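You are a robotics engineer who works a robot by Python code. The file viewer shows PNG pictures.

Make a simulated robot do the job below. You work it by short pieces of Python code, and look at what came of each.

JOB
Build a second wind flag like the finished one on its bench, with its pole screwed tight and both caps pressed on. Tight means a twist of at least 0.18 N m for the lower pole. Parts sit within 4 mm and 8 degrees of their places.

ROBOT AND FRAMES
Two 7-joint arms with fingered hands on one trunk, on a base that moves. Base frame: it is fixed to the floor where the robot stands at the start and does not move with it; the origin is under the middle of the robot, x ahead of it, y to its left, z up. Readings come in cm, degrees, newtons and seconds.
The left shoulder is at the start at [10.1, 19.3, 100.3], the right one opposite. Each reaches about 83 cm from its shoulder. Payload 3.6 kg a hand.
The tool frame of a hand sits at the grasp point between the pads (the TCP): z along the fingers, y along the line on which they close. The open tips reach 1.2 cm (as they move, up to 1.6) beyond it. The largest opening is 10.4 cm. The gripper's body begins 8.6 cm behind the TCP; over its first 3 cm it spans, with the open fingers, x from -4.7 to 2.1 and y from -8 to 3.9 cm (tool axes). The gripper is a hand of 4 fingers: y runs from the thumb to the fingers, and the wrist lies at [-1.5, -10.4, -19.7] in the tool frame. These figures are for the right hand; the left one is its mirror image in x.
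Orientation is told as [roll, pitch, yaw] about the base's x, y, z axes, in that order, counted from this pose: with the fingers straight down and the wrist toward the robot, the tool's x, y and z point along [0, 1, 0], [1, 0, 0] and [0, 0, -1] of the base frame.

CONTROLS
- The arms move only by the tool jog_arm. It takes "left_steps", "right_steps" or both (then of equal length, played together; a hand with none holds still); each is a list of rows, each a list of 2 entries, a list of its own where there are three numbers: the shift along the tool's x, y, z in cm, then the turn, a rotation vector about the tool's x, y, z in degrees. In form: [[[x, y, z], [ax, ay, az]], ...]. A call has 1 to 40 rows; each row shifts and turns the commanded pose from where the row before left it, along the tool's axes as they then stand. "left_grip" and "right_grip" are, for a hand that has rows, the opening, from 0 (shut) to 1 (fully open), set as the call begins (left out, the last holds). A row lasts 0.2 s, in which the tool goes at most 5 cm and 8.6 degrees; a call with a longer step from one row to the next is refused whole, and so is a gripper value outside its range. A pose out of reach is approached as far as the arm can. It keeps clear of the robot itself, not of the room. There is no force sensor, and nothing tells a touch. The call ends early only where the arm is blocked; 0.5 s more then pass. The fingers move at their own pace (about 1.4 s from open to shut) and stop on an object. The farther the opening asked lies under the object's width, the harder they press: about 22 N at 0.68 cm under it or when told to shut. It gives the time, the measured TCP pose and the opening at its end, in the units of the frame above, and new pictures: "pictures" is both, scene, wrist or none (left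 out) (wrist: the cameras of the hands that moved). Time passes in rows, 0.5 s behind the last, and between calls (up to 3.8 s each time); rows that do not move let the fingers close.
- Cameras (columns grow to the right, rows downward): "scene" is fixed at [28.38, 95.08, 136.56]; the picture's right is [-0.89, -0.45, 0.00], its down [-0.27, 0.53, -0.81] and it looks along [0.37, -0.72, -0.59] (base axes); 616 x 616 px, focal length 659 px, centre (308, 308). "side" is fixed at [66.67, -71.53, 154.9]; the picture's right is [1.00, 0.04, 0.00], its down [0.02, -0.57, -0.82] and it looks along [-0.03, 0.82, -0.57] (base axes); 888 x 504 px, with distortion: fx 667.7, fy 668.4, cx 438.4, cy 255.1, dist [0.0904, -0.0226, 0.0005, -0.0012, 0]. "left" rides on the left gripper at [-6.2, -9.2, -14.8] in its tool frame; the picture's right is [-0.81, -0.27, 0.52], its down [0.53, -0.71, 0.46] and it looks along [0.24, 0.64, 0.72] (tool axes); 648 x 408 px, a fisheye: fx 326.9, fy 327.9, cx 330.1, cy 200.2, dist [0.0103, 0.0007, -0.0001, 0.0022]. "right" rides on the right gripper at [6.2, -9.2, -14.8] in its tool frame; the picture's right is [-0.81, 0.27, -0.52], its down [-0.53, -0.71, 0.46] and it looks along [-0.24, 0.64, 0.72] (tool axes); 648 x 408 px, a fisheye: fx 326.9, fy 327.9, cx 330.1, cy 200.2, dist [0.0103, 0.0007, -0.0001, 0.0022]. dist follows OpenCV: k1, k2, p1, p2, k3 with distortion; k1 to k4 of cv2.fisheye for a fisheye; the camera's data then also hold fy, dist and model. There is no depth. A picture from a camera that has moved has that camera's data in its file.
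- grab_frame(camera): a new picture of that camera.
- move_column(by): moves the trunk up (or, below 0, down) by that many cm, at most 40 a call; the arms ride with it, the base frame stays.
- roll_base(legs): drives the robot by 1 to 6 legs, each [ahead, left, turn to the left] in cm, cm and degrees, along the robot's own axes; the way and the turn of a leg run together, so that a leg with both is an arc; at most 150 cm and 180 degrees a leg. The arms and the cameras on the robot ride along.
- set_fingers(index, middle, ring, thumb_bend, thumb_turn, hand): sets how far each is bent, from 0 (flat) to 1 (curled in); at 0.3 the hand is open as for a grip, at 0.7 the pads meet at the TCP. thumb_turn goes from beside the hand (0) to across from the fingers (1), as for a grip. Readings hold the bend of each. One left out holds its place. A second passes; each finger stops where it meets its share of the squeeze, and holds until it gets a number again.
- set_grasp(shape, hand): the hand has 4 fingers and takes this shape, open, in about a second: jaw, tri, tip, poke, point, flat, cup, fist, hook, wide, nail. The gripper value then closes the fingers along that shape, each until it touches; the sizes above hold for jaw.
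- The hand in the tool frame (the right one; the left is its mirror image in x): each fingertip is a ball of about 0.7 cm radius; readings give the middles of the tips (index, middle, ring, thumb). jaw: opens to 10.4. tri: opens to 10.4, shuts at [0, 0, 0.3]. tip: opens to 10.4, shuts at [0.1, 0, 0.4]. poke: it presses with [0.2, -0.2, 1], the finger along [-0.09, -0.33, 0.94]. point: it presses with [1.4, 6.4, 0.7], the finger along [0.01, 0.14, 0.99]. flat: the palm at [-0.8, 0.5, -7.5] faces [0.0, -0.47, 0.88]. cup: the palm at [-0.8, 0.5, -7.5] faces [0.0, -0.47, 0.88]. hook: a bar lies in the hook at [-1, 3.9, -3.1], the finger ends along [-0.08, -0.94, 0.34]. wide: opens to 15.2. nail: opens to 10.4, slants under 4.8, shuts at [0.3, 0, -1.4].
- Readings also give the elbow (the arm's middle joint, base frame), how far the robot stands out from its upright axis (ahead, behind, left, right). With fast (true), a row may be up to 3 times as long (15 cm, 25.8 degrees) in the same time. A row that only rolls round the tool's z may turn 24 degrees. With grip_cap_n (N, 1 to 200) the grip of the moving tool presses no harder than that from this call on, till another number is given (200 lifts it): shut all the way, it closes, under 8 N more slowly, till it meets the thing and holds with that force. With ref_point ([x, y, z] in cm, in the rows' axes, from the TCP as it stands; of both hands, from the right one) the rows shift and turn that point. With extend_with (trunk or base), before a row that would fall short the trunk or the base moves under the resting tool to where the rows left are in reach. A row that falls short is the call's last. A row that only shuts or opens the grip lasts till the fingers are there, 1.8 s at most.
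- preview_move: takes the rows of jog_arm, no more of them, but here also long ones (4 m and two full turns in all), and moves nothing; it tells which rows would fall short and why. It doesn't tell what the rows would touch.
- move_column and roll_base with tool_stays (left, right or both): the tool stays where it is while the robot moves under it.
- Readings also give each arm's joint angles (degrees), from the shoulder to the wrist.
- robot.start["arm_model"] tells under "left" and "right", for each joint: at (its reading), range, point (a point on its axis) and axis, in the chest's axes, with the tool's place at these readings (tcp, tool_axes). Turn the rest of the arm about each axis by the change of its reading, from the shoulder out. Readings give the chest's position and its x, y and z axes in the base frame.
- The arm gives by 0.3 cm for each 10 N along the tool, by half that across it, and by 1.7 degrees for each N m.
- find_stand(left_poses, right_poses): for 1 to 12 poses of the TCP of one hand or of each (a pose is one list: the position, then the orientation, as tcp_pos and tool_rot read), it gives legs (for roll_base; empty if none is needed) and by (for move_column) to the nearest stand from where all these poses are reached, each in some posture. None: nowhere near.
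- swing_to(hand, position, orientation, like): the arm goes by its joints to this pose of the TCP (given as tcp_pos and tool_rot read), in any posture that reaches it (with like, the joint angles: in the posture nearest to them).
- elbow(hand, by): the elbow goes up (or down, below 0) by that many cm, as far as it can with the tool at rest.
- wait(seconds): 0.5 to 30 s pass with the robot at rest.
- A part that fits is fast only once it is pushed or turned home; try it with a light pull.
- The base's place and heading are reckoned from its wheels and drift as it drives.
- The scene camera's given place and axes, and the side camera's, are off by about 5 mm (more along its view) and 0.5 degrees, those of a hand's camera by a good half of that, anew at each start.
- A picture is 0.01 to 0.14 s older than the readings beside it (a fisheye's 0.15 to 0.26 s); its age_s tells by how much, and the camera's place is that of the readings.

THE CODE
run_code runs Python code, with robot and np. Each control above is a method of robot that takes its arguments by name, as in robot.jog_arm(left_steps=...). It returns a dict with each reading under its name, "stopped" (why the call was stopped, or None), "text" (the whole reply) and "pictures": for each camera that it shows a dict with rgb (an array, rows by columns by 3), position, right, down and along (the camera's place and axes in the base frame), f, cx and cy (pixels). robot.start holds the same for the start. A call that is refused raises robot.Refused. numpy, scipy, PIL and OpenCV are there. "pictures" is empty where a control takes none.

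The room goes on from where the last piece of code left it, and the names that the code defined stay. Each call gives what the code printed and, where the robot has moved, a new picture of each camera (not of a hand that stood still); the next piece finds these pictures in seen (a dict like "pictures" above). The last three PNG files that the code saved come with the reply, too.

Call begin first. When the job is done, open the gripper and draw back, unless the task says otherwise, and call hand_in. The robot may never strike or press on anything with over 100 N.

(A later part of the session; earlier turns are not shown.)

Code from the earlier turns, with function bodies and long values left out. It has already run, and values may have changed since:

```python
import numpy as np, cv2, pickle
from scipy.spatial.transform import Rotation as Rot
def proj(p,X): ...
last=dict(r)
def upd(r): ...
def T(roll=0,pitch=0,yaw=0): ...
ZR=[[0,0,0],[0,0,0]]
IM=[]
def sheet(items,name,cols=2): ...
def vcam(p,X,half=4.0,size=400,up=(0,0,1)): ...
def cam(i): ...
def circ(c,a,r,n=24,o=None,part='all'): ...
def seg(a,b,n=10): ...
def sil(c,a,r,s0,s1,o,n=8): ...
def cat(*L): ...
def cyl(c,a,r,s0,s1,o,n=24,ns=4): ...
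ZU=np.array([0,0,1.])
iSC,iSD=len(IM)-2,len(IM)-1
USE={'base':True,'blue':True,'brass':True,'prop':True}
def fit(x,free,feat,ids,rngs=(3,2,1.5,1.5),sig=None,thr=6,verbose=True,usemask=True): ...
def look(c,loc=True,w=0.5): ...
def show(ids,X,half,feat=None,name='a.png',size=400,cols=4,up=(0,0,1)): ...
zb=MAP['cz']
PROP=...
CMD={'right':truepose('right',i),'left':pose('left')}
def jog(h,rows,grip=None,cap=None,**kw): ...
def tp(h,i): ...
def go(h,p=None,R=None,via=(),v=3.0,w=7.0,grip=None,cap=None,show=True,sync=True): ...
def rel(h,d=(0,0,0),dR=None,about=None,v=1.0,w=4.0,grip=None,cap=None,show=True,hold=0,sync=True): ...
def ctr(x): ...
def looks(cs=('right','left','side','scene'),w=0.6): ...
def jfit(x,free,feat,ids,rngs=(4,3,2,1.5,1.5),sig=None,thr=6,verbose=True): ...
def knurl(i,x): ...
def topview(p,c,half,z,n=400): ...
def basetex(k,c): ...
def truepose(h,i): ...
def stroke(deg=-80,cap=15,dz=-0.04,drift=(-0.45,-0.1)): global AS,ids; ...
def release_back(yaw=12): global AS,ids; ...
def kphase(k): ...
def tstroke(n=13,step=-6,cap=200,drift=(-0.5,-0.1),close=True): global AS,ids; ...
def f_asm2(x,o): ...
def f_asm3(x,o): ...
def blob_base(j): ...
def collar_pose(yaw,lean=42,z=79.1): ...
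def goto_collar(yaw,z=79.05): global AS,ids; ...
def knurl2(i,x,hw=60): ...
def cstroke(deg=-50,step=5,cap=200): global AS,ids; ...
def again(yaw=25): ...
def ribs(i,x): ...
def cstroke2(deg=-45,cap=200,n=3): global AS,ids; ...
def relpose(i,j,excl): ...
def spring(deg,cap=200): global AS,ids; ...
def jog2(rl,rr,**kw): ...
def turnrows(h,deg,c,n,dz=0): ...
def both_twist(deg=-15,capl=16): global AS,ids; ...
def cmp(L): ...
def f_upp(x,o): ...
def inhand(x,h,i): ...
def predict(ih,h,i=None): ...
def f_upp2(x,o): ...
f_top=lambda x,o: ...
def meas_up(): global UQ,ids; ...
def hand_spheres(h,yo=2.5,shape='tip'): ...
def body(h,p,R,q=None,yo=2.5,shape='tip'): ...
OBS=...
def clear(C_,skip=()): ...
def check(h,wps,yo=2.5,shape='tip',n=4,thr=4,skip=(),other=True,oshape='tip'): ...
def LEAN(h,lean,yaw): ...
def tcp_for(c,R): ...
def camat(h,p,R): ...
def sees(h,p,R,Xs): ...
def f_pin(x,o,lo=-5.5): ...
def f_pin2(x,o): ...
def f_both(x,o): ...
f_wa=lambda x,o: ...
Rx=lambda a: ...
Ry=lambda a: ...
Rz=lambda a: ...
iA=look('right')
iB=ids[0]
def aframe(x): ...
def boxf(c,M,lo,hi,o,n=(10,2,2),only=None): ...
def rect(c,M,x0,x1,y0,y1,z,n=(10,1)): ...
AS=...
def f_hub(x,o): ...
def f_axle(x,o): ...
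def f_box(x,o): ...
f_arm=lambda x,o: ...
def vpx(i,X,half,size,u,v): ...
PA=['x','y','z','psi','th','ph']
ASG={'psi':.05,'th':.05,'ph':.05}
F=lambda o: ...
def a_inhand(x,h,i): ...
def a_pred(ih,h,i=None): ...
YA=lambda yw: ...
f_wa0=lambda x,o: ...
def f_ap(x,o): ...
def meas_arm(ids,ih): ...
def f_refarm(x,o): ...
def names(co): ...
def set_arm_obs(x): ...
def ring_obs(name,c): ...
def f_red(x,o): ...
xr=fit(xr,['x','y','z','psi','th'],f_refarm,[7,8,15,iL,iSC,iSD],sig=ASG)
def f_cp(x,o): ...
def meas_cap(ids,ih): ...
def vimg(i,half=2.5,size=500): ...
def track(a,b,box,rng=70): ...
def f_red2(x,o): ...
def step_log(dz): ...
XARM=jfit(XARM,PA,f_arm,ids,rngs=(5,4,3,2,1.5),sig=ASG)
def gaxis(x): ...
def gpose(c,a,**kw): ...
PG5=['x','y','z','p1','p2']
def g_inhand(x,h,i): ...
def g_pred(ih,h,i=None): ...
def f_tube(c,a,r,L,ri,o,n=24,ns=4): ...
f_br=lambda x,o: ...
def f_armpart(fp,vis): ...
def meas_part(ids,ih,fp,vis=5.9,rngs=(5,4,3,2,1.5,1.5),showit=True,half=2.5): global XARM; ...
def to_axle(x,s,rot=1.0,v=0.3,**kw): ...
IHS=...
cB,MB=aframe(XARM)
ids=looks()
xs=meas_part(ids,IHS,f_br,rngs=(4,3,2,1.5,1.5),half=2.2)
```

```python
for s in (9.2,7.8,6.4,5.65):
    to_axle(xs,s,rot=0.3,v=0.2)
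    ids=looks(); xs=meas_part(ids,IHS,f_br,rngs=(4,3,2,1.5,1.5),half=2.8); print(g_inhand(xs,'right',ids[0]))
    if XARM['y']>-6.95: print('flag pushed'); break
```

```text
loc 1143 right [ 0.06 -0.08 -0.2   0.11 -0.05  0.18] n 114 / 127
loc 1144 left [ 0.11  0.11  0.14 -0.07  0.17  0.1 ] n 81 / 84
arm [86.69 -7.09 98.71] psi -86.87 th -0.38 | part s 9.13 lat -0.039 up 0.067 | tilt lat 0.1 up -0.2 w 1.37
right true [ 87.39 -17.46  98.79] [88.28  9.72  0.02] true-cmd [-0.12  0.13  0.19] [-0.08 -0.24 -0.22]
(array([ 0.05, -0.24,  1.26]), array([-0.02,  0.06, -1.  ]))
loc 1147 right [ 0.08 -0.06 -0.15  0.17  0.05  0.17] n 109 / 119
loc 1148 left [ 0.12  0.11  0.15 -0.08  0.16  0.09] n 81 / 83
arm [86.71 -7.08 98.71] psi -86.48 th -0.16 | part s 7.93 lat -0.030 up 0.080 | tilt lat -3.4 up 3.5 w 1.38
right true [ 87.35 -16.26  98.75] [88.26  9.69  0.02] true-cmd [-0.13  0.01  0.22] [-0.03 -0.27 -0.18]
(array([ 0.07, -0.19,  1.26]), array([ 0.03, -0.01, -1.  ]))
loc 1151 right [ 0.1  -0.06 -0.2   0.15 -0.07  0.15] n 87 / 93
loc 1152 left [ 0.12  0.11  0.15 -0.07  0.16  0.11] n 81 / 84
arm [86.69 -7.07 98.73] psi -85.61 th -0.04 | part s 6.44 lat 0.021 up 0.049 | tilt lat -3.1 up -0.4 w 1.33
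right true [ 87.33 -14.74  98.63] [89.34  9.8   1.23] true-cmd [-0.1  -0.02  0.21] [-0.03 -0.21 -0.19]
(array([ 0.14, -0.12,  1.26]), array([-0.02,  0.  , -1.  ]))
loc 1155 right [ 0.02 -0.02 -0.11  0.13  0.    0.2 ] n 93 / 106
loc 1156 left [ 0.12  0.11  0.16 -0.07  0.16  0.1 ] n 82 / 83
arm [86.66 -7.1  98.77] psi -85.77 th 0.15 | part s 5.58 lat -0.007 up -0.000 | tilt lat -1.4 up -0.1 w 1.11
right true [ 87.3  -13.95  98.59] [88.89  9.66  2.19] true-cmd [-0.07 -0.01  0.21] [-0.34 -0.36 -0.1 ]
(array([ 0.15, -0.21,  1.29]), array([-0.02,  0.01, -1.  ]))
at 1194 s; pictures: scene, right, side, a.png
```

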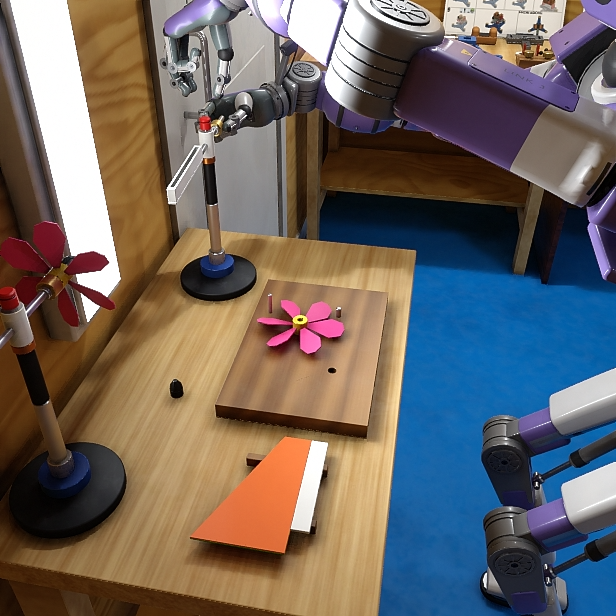

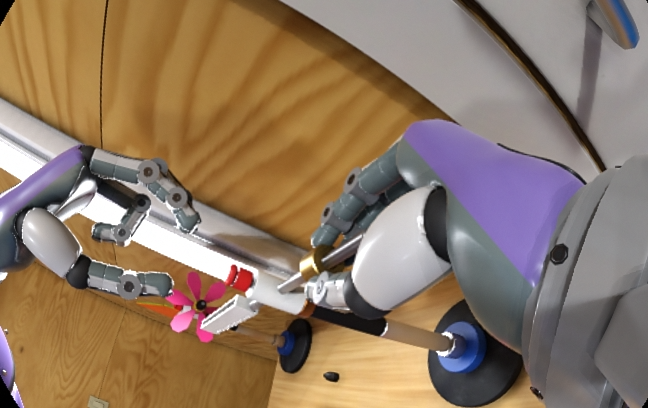

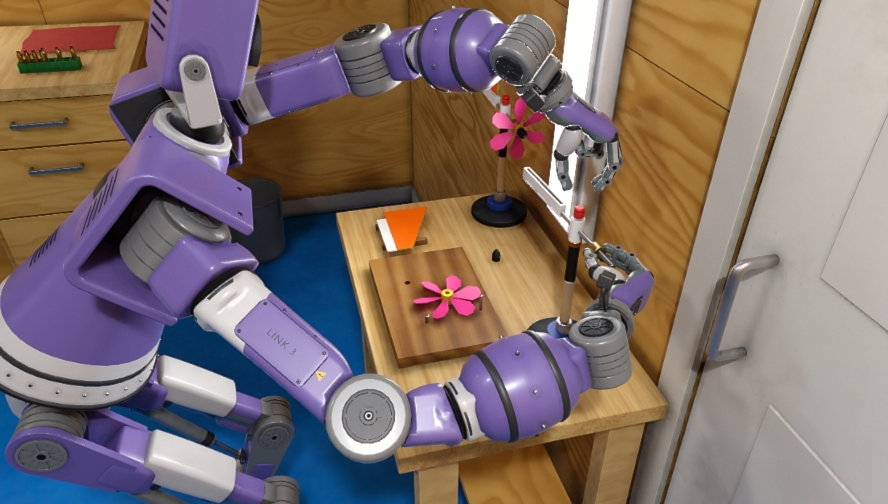

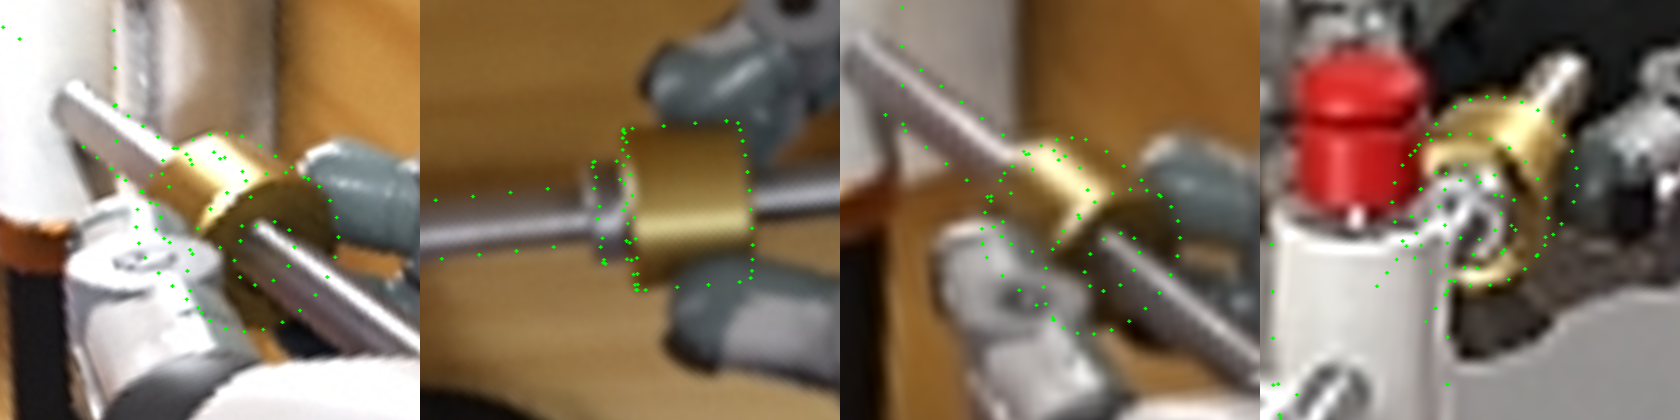

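```python
cB,MB=aframe(XARM)
rel('right',-MB[:,0]*0.1,v=0.1,show=False,sync=False)
jog('right',[ZR],grip=0.33,cap=10); jog('right',[ZR]*2)
rel('right',MB[:,0]*8,v=0.8,show=False,sync=False)
ids=looks()
def f_onaxle(x,o):
    c,M=aframe(x); a=M[:,0]; L=[f_box(x,o),sil(c,M[:,2],1.108,-1.9,1.9,o,6),sil(c,a,AS['rr'],1.8,AS['c0']-.4,o,6)]
    L.append(cyl(c,a,1.08,x['sb'],x['sb']+1.5,o,24,4))
    if 'sp' in x: L.append(cyl(c,a,1.1,x['sp'],x['sp']+x['Lp'],o,24,4))
    else: L.append(sil(c,a,AS['rr'],7.6,AS['end']-.1,o,8))
    return cat(*L)
x_=jfit(dict(XARM,sb=5.5),PA+['sb'],f_onaxle,ids,sig=ASG); XARM={k:x_[k] for k in PA}; set_arm_obs(XARM)
show(ids,aframe(XARM)[0]+aframe(XARM)[1][:,0]*7,4.5,lambda o:f_onaxle(x_,o),name='a.png',size=420,cols=4)
cR,MR=aframe(xr)
show([7,8,9,iSC],cR+MR[:,0]*9,4.5,[np.array([cR+MR[:,0]*s+[0,0,1.2] for s in np.arange(5,14,1.0)])],name='b.png',size=420,cols=4)
```

```text
loc 1159 right [ 0.03 -0.06 -0.14  0.12  0.01  0.11] n 115 / 138
loc 1160 left [ 0.11  0.11  0.15 -0.07  0.16  0.1 ] n 82 / 85
{'x': 86.661, 'y': -7.063, 'z': 98.755, 'psi': -1.499, 'th': 0.001, 'ph': 0.003, 'sb': 5.583} sd 0.023 med 0.15 n 1276 / 1482
at 1200 s; pictures: scene, right, side, a.png, b.png
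```

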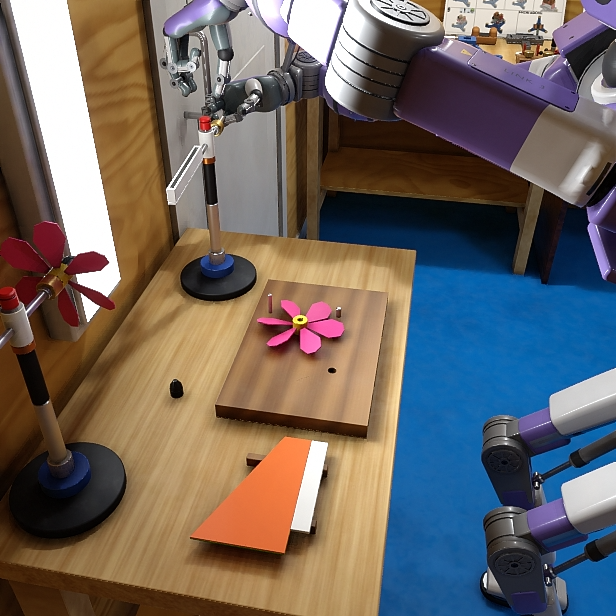

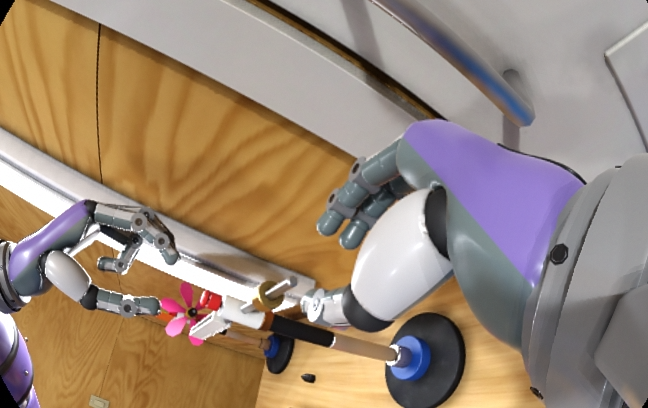

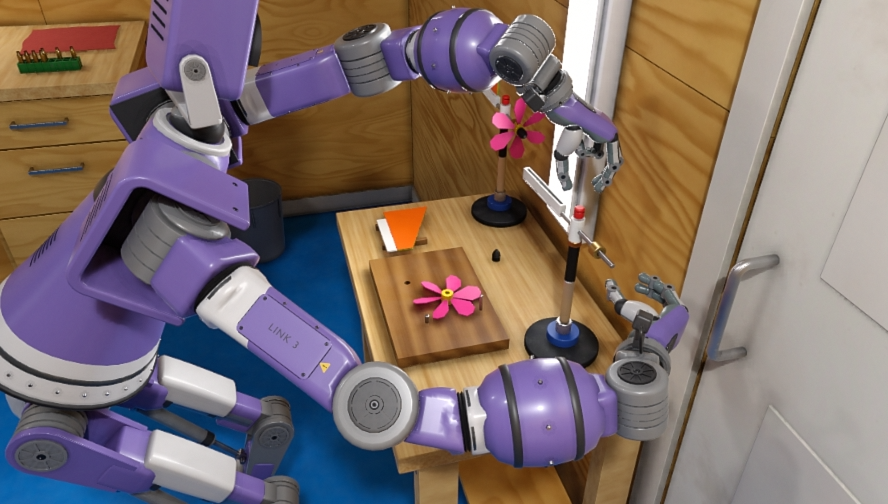

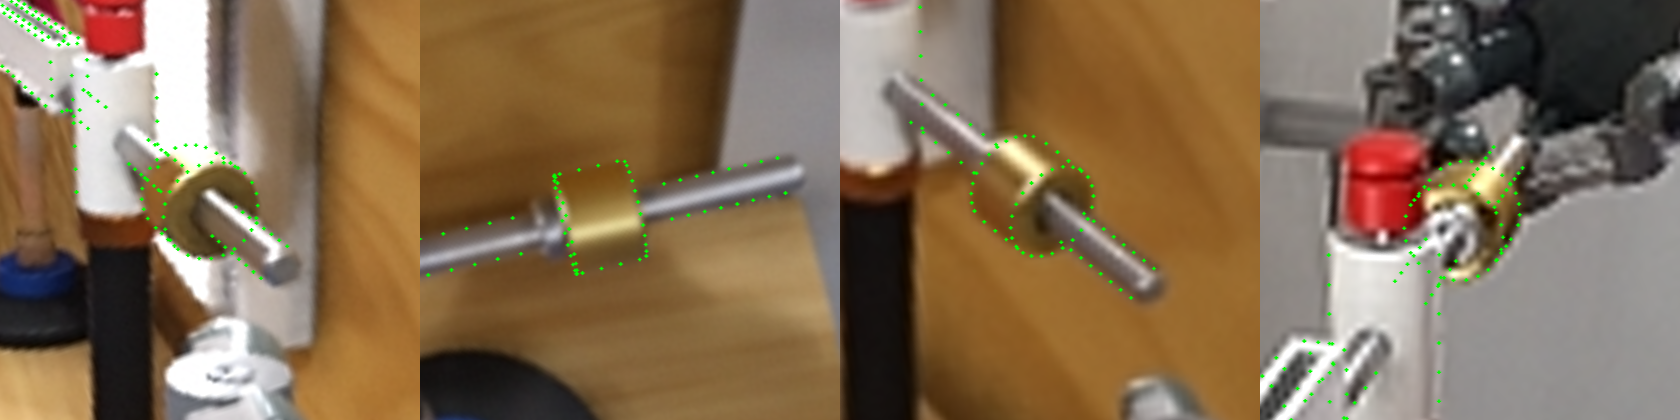

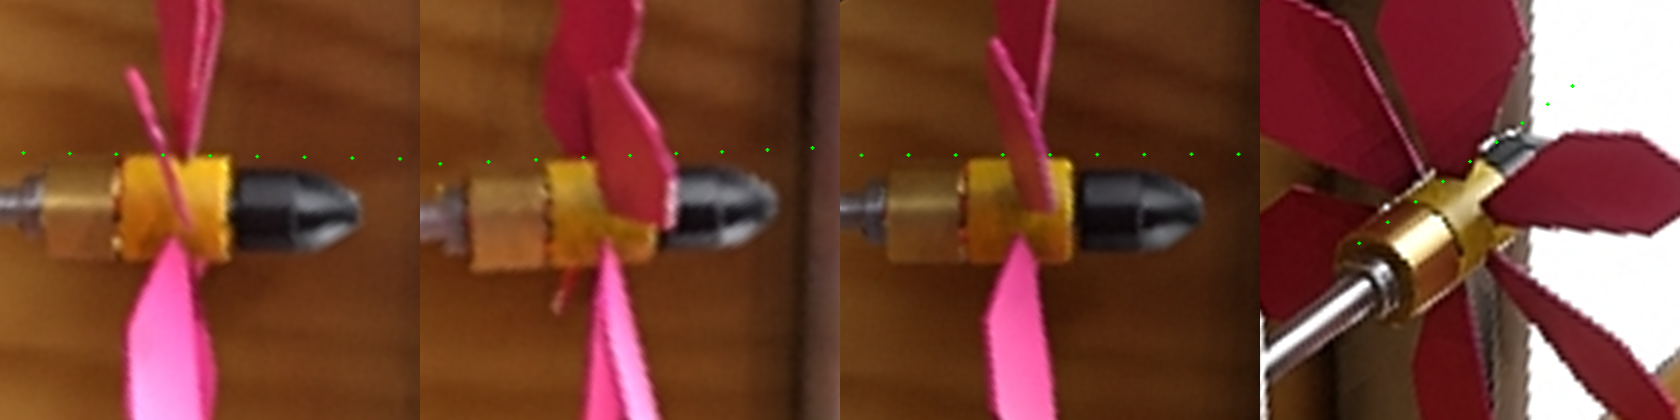

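```python
wps=[((83,-23,98),CMD['right'][1]),((78,-21,93),Ry(5)@T(roll=50)),((72,-8,88),T(roll=10)),((69.5,7.2,83),T())]
check('right',wps,yo=2.6,shape='tri',thr=6,oshape='tri')
go('right',*wps[-1],via=wps[:-1],v=2.2,w=6)
ids=looks(('right','side','scene'))
PR=fit(PROP,['x','y','z1','r','ri'],lambda x,o:cat(circ([x['x'],x['y'],x['z1']],ZU,x['r'],24),circ([x['x'],x['y'],x['z1']],ZU,x['ri'],12)),[ids[0],ids[2],iA,iB,iSD],rngs=(3,2,1.5,1))
show([ids[0],iA,iB,ids[2]],np.array([69.56,7.29,77.8]),3.5,None,name='a.png',size=420,cols=4)
# top view, rectified at blade height
def ortho(i,c,z,half,size=600):
    g=np.linspace(half,-half,size); X=np.stack(np.meshgrid(g,g,indexing='ij'),-1); X=np.concatenate([X+np.array(c),np.full((size,size,1),z)],-1)
    m=proj(cam(i),X.reshape(-1,3)).reshape(size,size,2).astype(np.float32); return cv2.remap(IM[i]['rgb'],m[...,0],m[...,1],cv2.INTER_CUBIC)
sheet([ortho(i,(PR['x'],PR['y']),77.56,6,560) for i in (ids[0],iB,iSD)],'b.png',3)
```

```text
[ 83. -23.  98.] q [ 72.  52. -24.  67. 134. -62.  19.] err 0.00 {'doorframe': (4.7, 2), 'handle': (2.6, 4), 'axle': (3.0, 0), 'handle2': (4.1, 16)}
[ 78. -21.  93.] q [ 72.  67. -34.  94. 106. -53.  27.] err 0.01 {'axle': (4.5, 0)}
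[72. -8. 88.] q [ 85.  51. -52. 128.  45. -85.  66.] err 0.01 {'axle': (5.4, 2)}
[69.5  7.2 83. ] q [  89.   19.  -71.  118.   26. -104.   77.] err 0.01 {'pin1': (3.6, 0), 'prop': (3.2, 0), 'board': (5.4, 0)}
right p [69.54  7.37 82.91] rpy [-0.1 -0.2 -0.1] w 3.53 q [  91.9   19.2  -74.2  117.1   27.4 -103.5   80. ] elb [ 56.61 -21.66  95.8 ]
loc 1163 right [ 0.01 -0.02  0.03 -0.08  0.08  0.28] n 96 / 101
{'x': 69.555, 'y': 7.297, 'z1': 78.627, 'r': 1.098, 'ri': 0.421} sd [0.008, 0.006, 0.012, 0.006, 0.008] med 0.13 n 167 / 178
at 1206 s; pictures: scene, right, side, a.png, b.png
```

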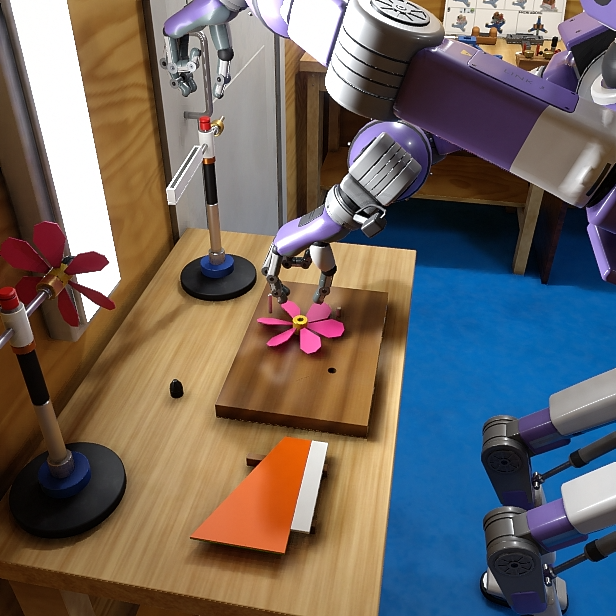

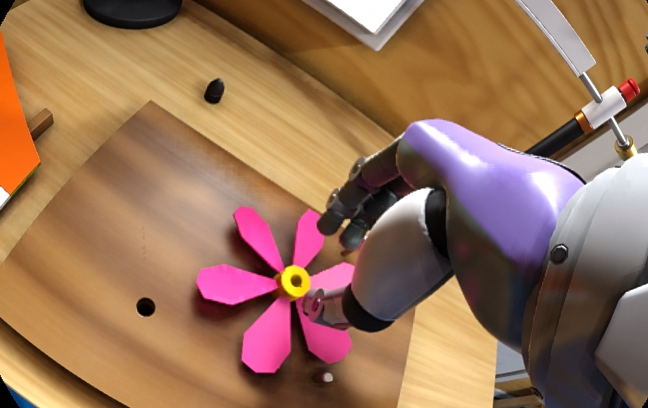

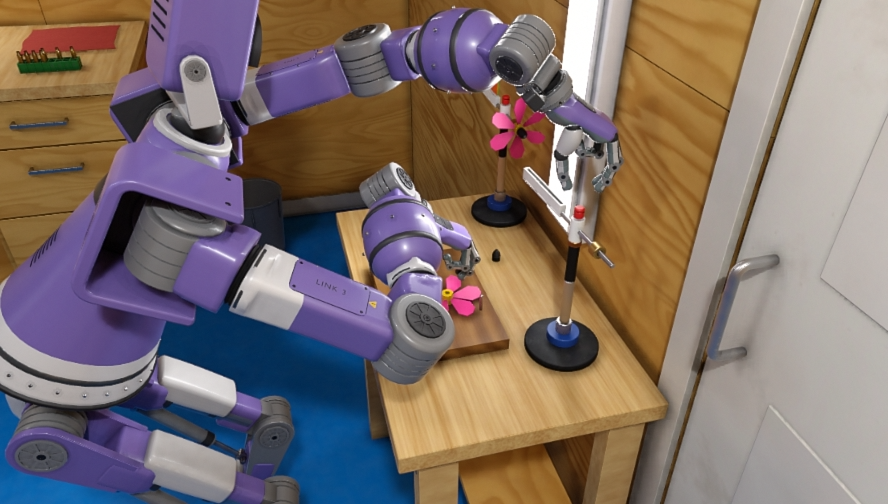

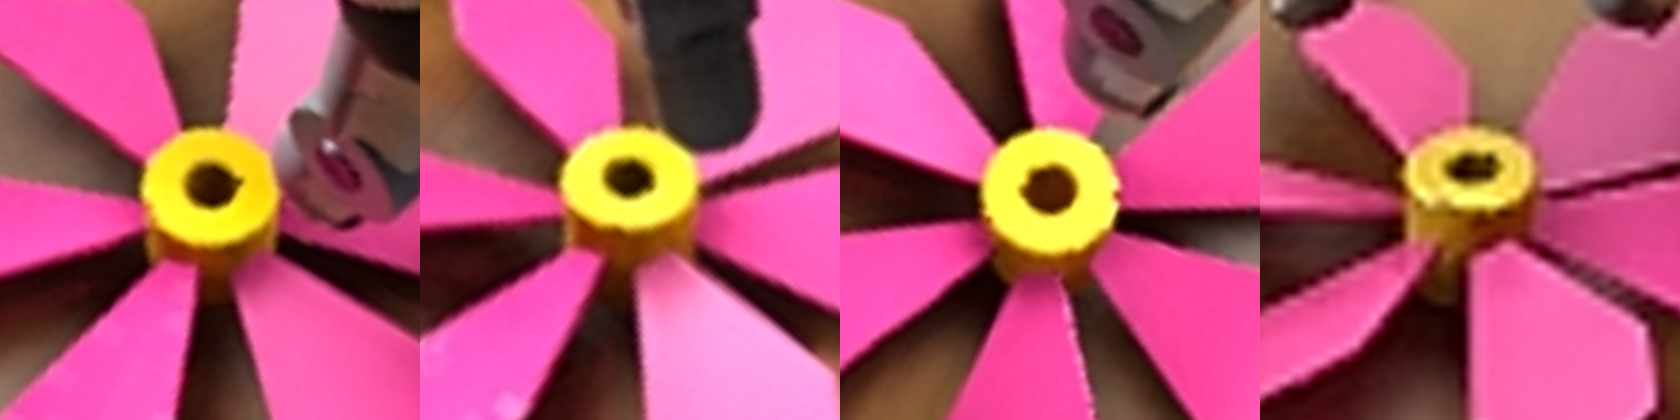

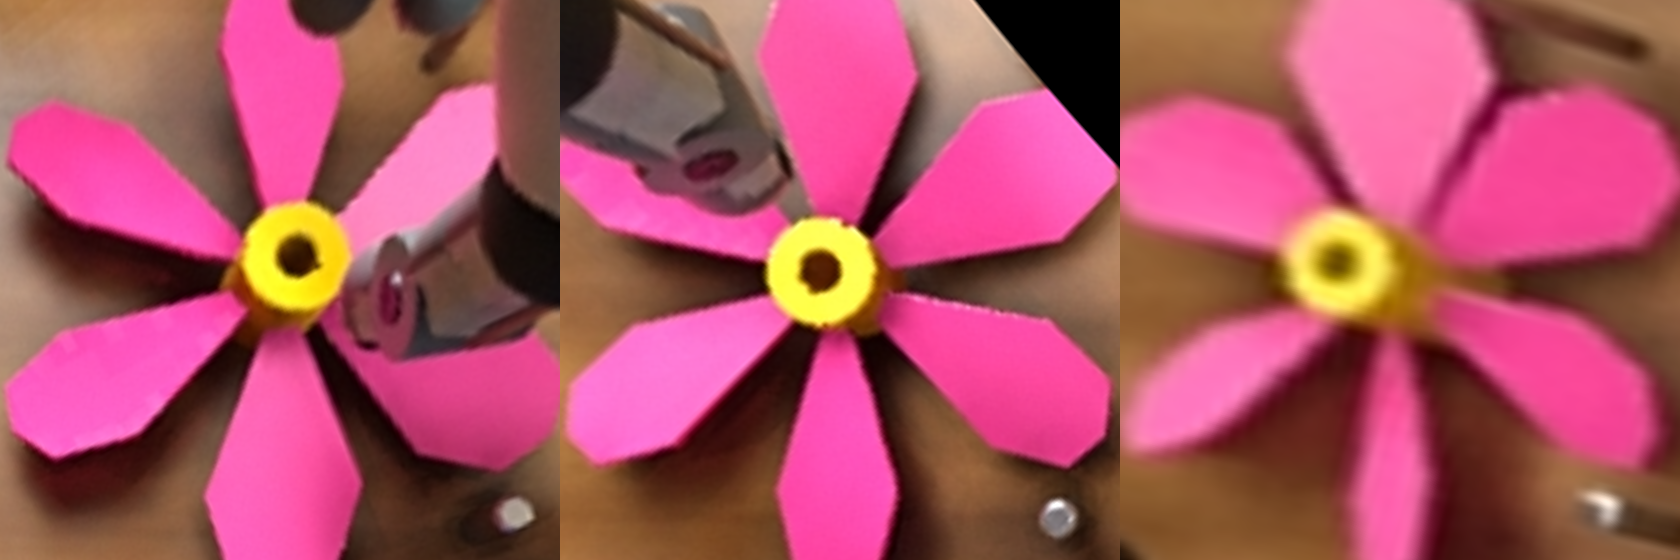

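```python
upd(robot.set_grasp(shape='tip',hand='right')); jog('right',[ZR],grip=0.26,cap=8)
RP=T(yaw=41)
go('right',(PR['x']+.05,PR['y']+.03,80.0),RP,via=[((PR['x'],PR['y'],82),RP)],v=0.8,w=5)
ids=looks(('right','side','scene')); p,R=tp('right',ids[0]); ft=np.array(last['right_fingertips']); W=p+ft@R.T; print(ft,W[[0,3]])
m=(W[0]+W[3])/2; d=np.array([PR['x'],PR['y'],78.75])-m; print(d)
rel('right',d,v=0.3,show=False)
ids=looks(('right','side','scene')); p,R=tp('right',ids[0]); ft=np.array(last['right_fingertips']); W=p+ft@R.T; print(W[[0,3]],(W[0]+W[3])/2)
show(ids,np.array([PR['x'],PR['y'],78.3]),3.2,[W[[0,3]]],name='a.png',size=520,cols=3)
```

```text
right p [69.6   7.39 79.94] rpy [-0.5  0.1 40.7] w 2.68 q [ 92.2  31.4 -76.1 115.7  41.7 -69.8  41. ] elb [ 55.05 -27.97  96.49]
loc 1166 right [-0.17  0.06 -0.15 -0.06 -0.14  0.33] n 161 / 184
right true [69.45  7.25 79.87] [-0.25  0.17 40.6 ] true-cmd [-0.16 -0.08 -0.13] [-0.3  -0.04 -0.4 ]
[[-0.02  1.95  0.39]
 [-0.91 -0.5  -4.74]
 [-2.49 -0.73 -5.46]
 [-0.01 -2.19  0.31]] [[70.94  8.5  79.47]
 [67.79  5.81 79.56]]
[ 0.19  0.14 -0.77]
loc 1169 right [-0.14  0.02 -0.03 -0.03 -0.23  0.17] n 154 / 171
right true [69.64  7.38 79.05] [-0.21  0.22 40.64] true-cmd [-0.16 -0.09 -0.18] [-0.3   0.03 -0.36]
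[[71.13  8.64 78.65]
 [67.98  5.95 78.75]] [69.56  7.29 78.7 ]
at 1215 s; pictures: scene, right, side, a.png
```

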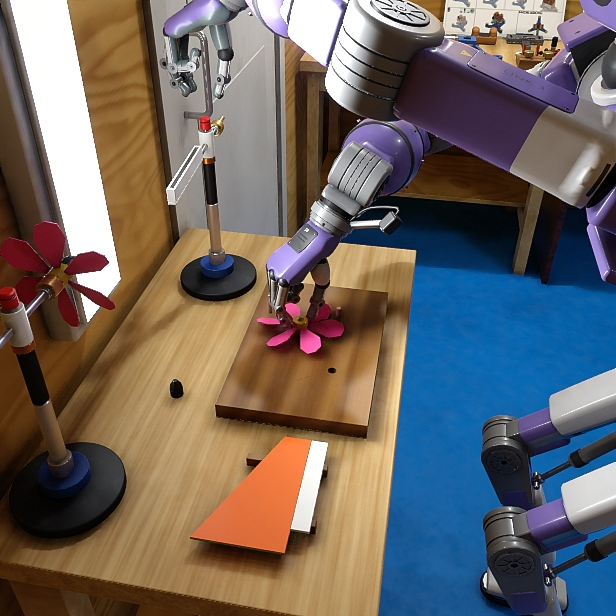

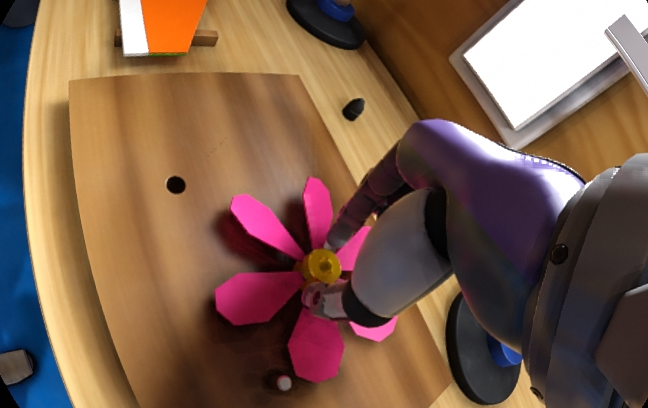

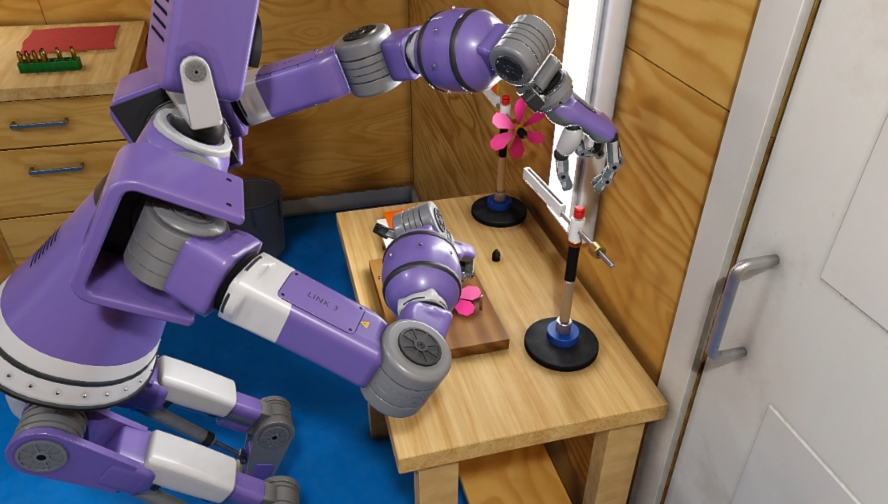

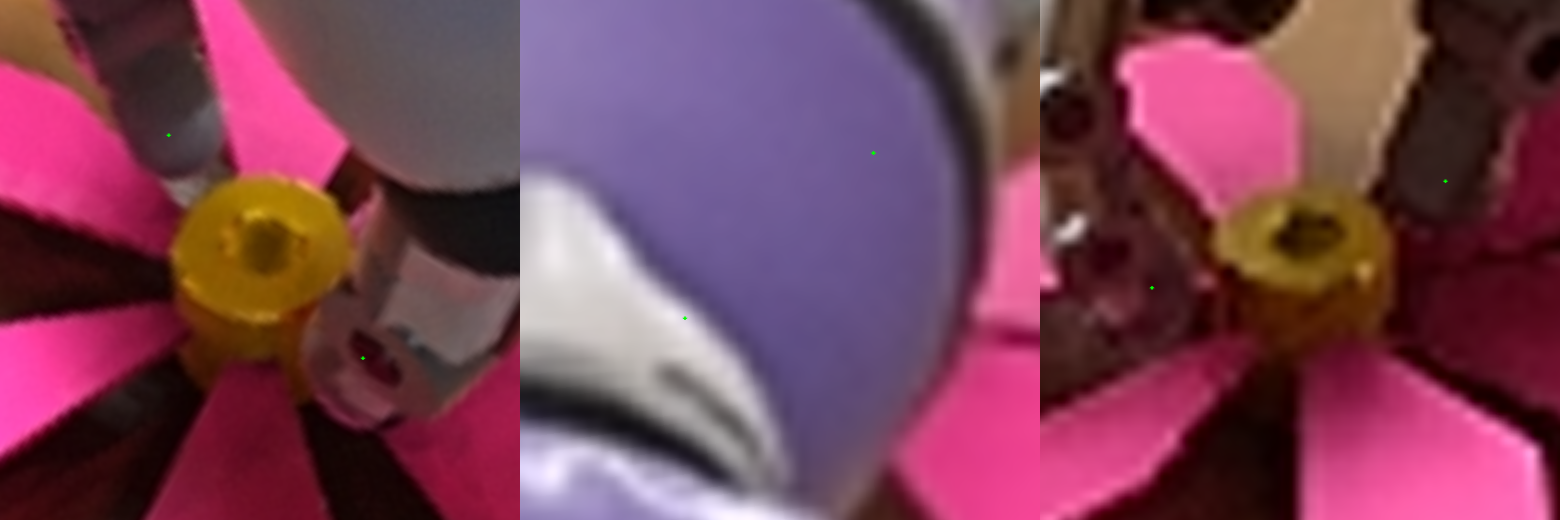

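```python
def f_pr(x,o):
    c=ctr(x); a=gaxis(x); h=(o-c)@a; L=[]
    L.append(circ(c+a*2.18,a,1.09,24,o,'all' if h>2.2 else 'near'))
    if h>4: L+= [circ(c+a*2.18,a,.43,12),sil(c,a,1.1,1.4,2.1,o,3)]
    elif h<-2: L=[circ(c,a,1.09,24),circ(c,a,.43,12),sil(c,a,1.1,.1,.8,o,3)]
    else: L+=[circ(c,a,1.09,24,o,'near'),sil(c,a,1.1,.1,2.1,o,6)]
    return cat(*L)
rel('right',(0,0,-0.28),v=0.15,show=False)
i1=look('right'); tp('right',i1)
rel('right',(0,0,-0.14),v=0.15,show=False)
i2=look('right'); p,R=tp('right',i2); print((p+np.array(last['right_fingertips'])@R.T)[[0,3]])
sheet([vcam(cam(i),np.array([PR['x'],PR['y'],77.8]),7,520)['rgb'] for i in (ids[0],i1,i2)],'a.png',3)
```

```text
loc 1172 right [-0.19  0.14 -0.09 -0.06 -0.08  0.12] n 146 / 167
right true [69.62  7.42 78.77] [-0.3   0.22 40.55] true-cmd [-0.17 -0.05 -0.18] [-0.37 -0.03 -0.45]
loc 1173 right [-0.14  0.07 -0.21 -0.17  0.    0.28] n 144 / 161
right true [69.6   7.45 78.63] [-0.34  0.23 40.55] true-cmd [-0.19 -0.02 -0.18] [-0.4  -0.05 -0.45]
[[71.1   8.7  78.24]
 [67.95  5.98 78.35]]
at 1217 s; pictures: scene, right, side, a.png
```

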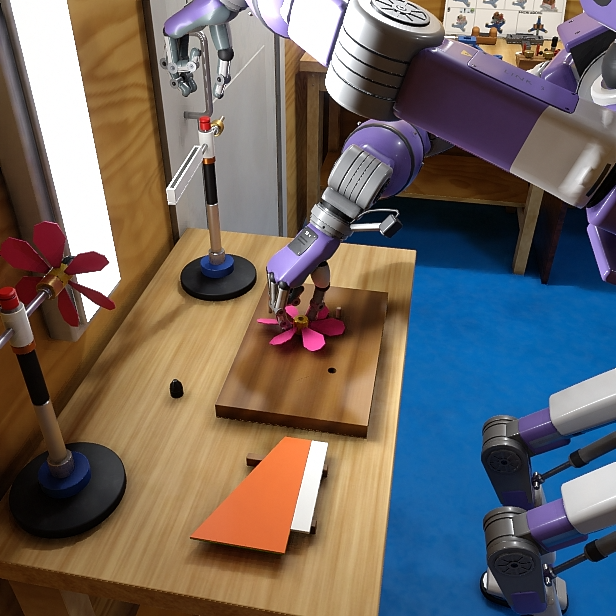

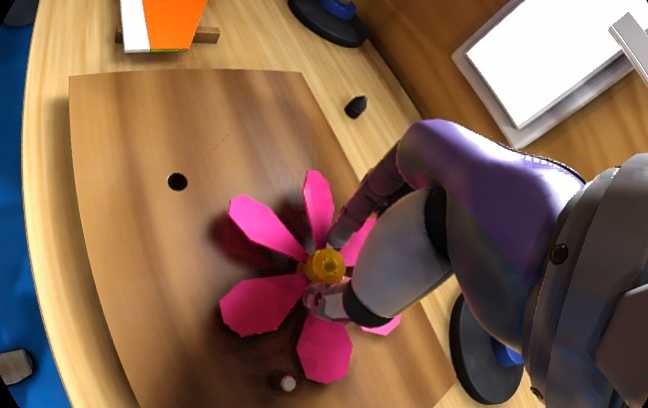

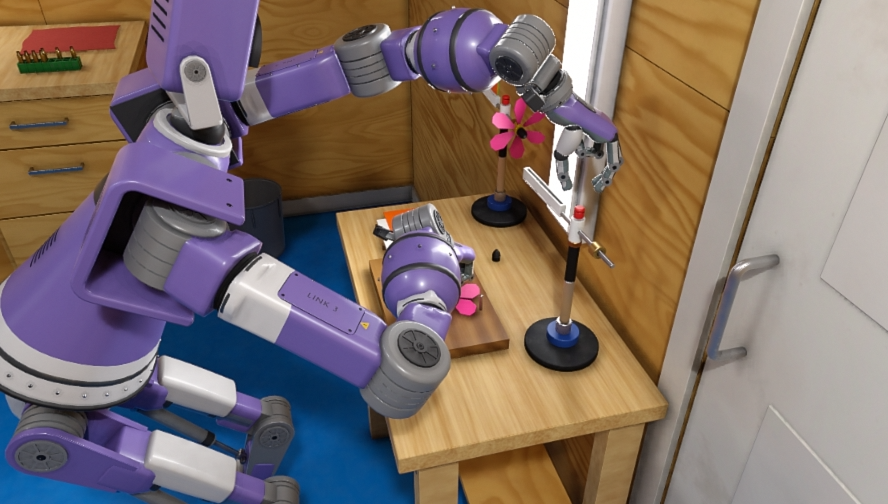

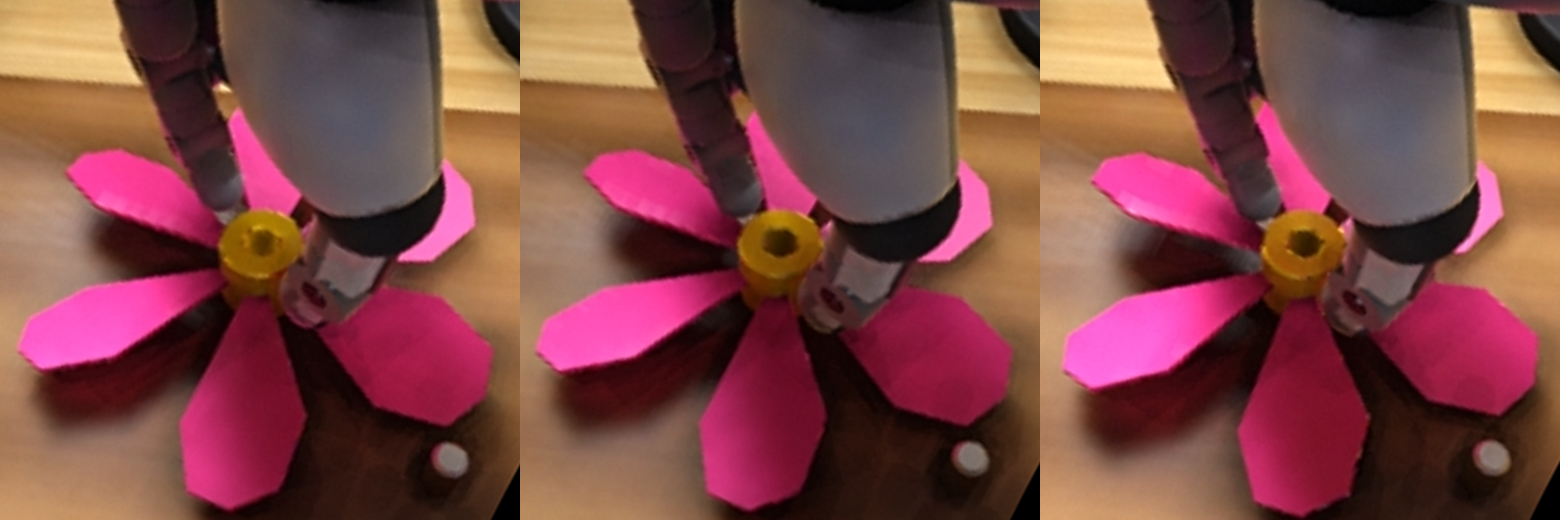

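```python
rel('right',(0.02,-0.03,0.08),v=0.15,show=False)
jog('right',[ZR],grip=0.0,cap=7); jog('right',[ZR]*6); print(last['right_gripper_width'],last['right_fingertips'])
i1=look('right')
rel('right',(0,0,1.2),v=0.3,show=False)
USE['prop']=False; OBS.pop('prop')
ids=looks(('right','scene')); tp('right',ids[0]); print(last['right_gripper_width'],last['right_fingertips'])
xp=fit(gpose((PR['x'],PR['y'],zb+1.2),ZU),PG5,f_pr,ids,rngs=(5,4,3,2,1.5,1),sig={'p1':.1,'p2':.1})
print(gaxis(xp),g_inhand(xp,'right',ids[0]))
show(ids,ctr(xp)+[0,0,1.5],3,lambda o:f_pr(xp,o),name='a.png',size=500,cols=3)
sheet([vcam(cam(i),np.array([PR['x'],PR['y'],z]),7,520)['rgb'] for i,z in ((i1,77.8),(ids[0],79),(ids[1],79))],'b.png',3)
```

```text
1.44 [[0.08, 1.19, 0.39], [-0.84, -0.3, -5.44], [-2.48, -0.7, -6.29], [-0.17, -2.03, 0.29]]
loc 1174 right [-0.14  0.04 -0.16 -0.12 -0.15  0.17] n 138 / 153
loc 1175 right [-0.16  0.05 -0.1  -0.11 -0.21  0.24] n 154 / 171
right true [69.71  7.34 79.88] [-0.21  0.14 40.62] true-cmd [-0.1  -0.1  -0.21] [-0.25 -0.03 -0.38]
1.45 [[0.08, 1.19, 0.39], [-0.94, -0.25, -5.76], [-2.5, -0.53, -6.47], [0.04, -1.95, 0.34]]
{'x': 69.351, 'y': 7.29, 'z': 77.831, 'p1': 0.024, 'p2': -0.052} sd [0.049, 0.048, 0.022, 0.021, 0.022] med 0.23 n 44 / 62
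[ 0.02 -0.05  1.  ] (array([ 0.2 , -0.3 ,  2.05]), array([-0.06, -0.02, -1.  ]))
at 1223 s; pictures: scene, right, side, a.png, b.png
```

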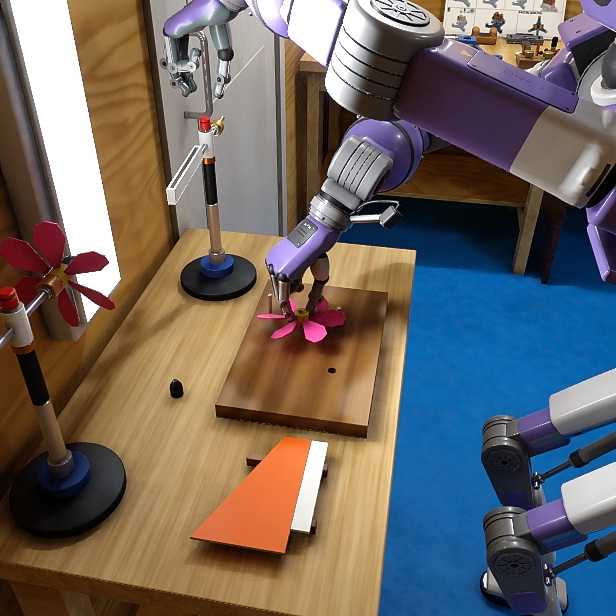

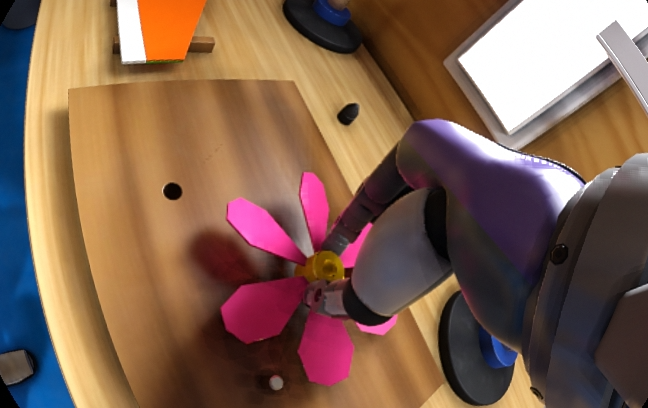

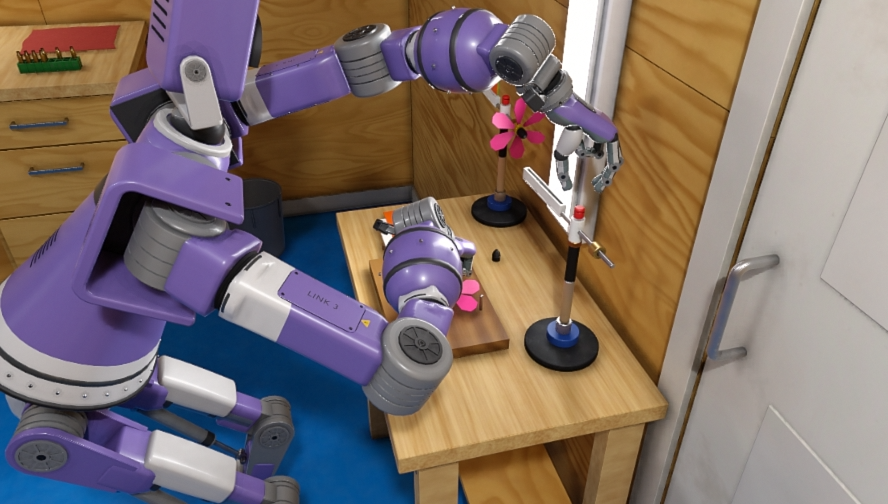

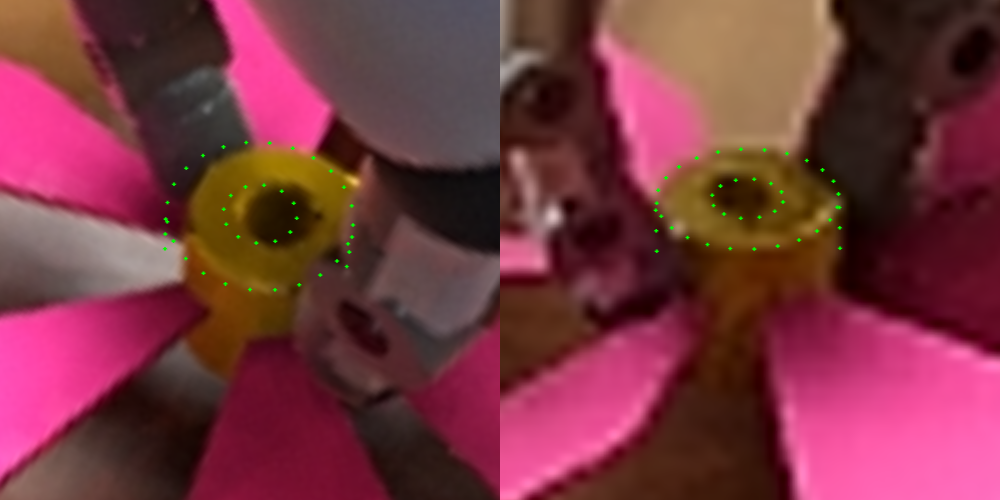

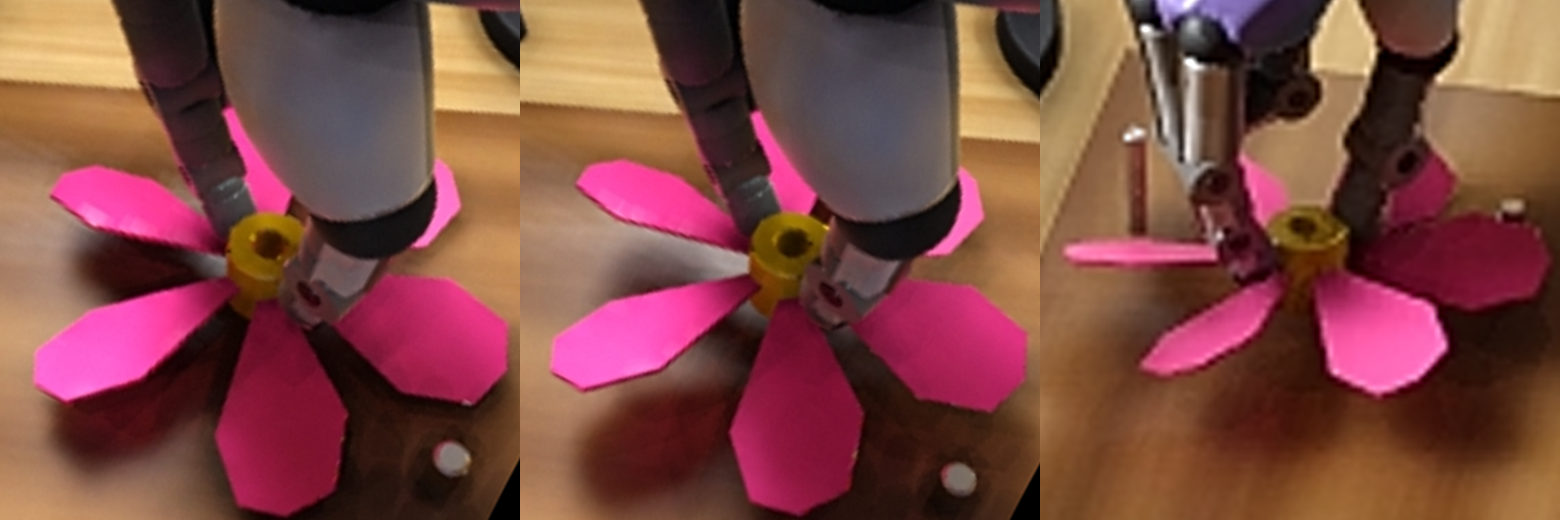

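```python
BS=dict(w0=.4,r1=4.5,w1=1.4,r2=6.3,w2=.55,pit=0.5,zc=1.1)
def pframe(x):
    M0=x['M0']; return ctr(x),M0@Rot.from_rotvec([x['p1'],x['p2'],x['p3']]).as_matrix()
def ppose(c,M): return dict(x=c[0],y=c[1],z=c[2],M0=np.array(M),p1=0.,p2=0.,p3=0.)
def f_blades(x,o):
    s={**BS,**x}; c,M=pframe(x); L=[]
    for k in range(6):
        er=M@np.array([np.cos(k*np.pi/3),np.sin(k*np.pi/3),0]); et=np.cross(M[:,2],er); ec=et*np.cos(s['pit'])+M[:,2]*np.sin(s['pit']); b=c+M[:,2]*s['zc']
        for sg in (1,-1):
            A0=b+er*1.1+ec*sg*s['w0']; A1=b+er*s['r1']+ec*sg*s['w1']; A2=b+er*s['r2']+ec*sg*s['w2']
            L+=[seg(A0*.75+A1*.25,A1,5),seg(A1,A2,3)]
        L.append(seg(b+er*s['r2']+ec*s['w2']*.7,b+er*s['r2']-ec*s['w2']*.7,2))
    return cat(*L)
def f_prop(x,o):
    c,M=pframe(x); return cat(f_blades(x,o),f_pr(gpose(c,M[:,2]),o))
PP=['x','y','z','p1','p2','p3']; PS={'p1':.1,'p2':.1,'p3':.1}
x0={**ppose((PR['x'],PR['y'],zb),np.eye(3)),**BS}
x0=fit(x0,['p3']+list(BS),f_blades,[iA,iB,1163,iSD,iSC],rngs=(5,4,3,2,1.5,1),sig={'pit':.2,'p3':.1})
BS.update({k:float(x0[k]) for k in BS})
show([iB,1163,iSD],ctr(x0)+[0,0,1],7,lambda o:f_prop(x0,o),name='a.png',size=520,cols=3)
xp=ppose((69.45,7.3,77.8),Rz(8)); 
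xp=fit(xp,PP,f_prop,ids,rngs=(8,6,5,4,3,2,1.5,1),sig=PS)
show(ids,ctr(xp)+[0,0,1],7,lambda o:f_prop(xp,o),name='b.png',size=600,cols=3)
def p_inhand(x,h,i):
    p,R=truepose(h,i); c,M=pframe(x); return R.T@(c-p),R.T@M
def p_pred(ih,h,i=None):
    p,R=truepose(h,i) if i is not None else CMD[h]; return ppose(p+R@ih[0],R@ih[1])
IHP=p_inhand(xp,'right',ids[0]); print(pframe(xp)[1][:,2],IHP[0],IHP[1][:,2],IHP[0]+IHP[1][:,2]*2.18)
```

```text
{'p3': -0.005, 'w0': 0.378, 'r1': 4.538, 'w1': 1.625, 'r2': 6.453, 'w2': 0.891, 'pit': 0.361, 'zc': 1.264} sd [0.001, 0.012, 0.018, 0.008, 0.01, 0.014, 0.005, 0.007] med 0.13 n 406 / 434
{'x': 69.423, 'y': 7.121, 'z': 77.687, 'p1': 0.081, 'p2': 0.018, 'p3': -0.012} sd [0.01, 0.008, 0.011, 0.003, 0.003, 0.002] med 0.26 n 189 / 226
[ 0.03 -0.08  1.  ] [ 0.03 -0.36  2.2 ] [-0.08 -0.03 -1.  ] [-0.15 -0.43  0.03]
at 1223 s; pictures: a.png, b.png
```

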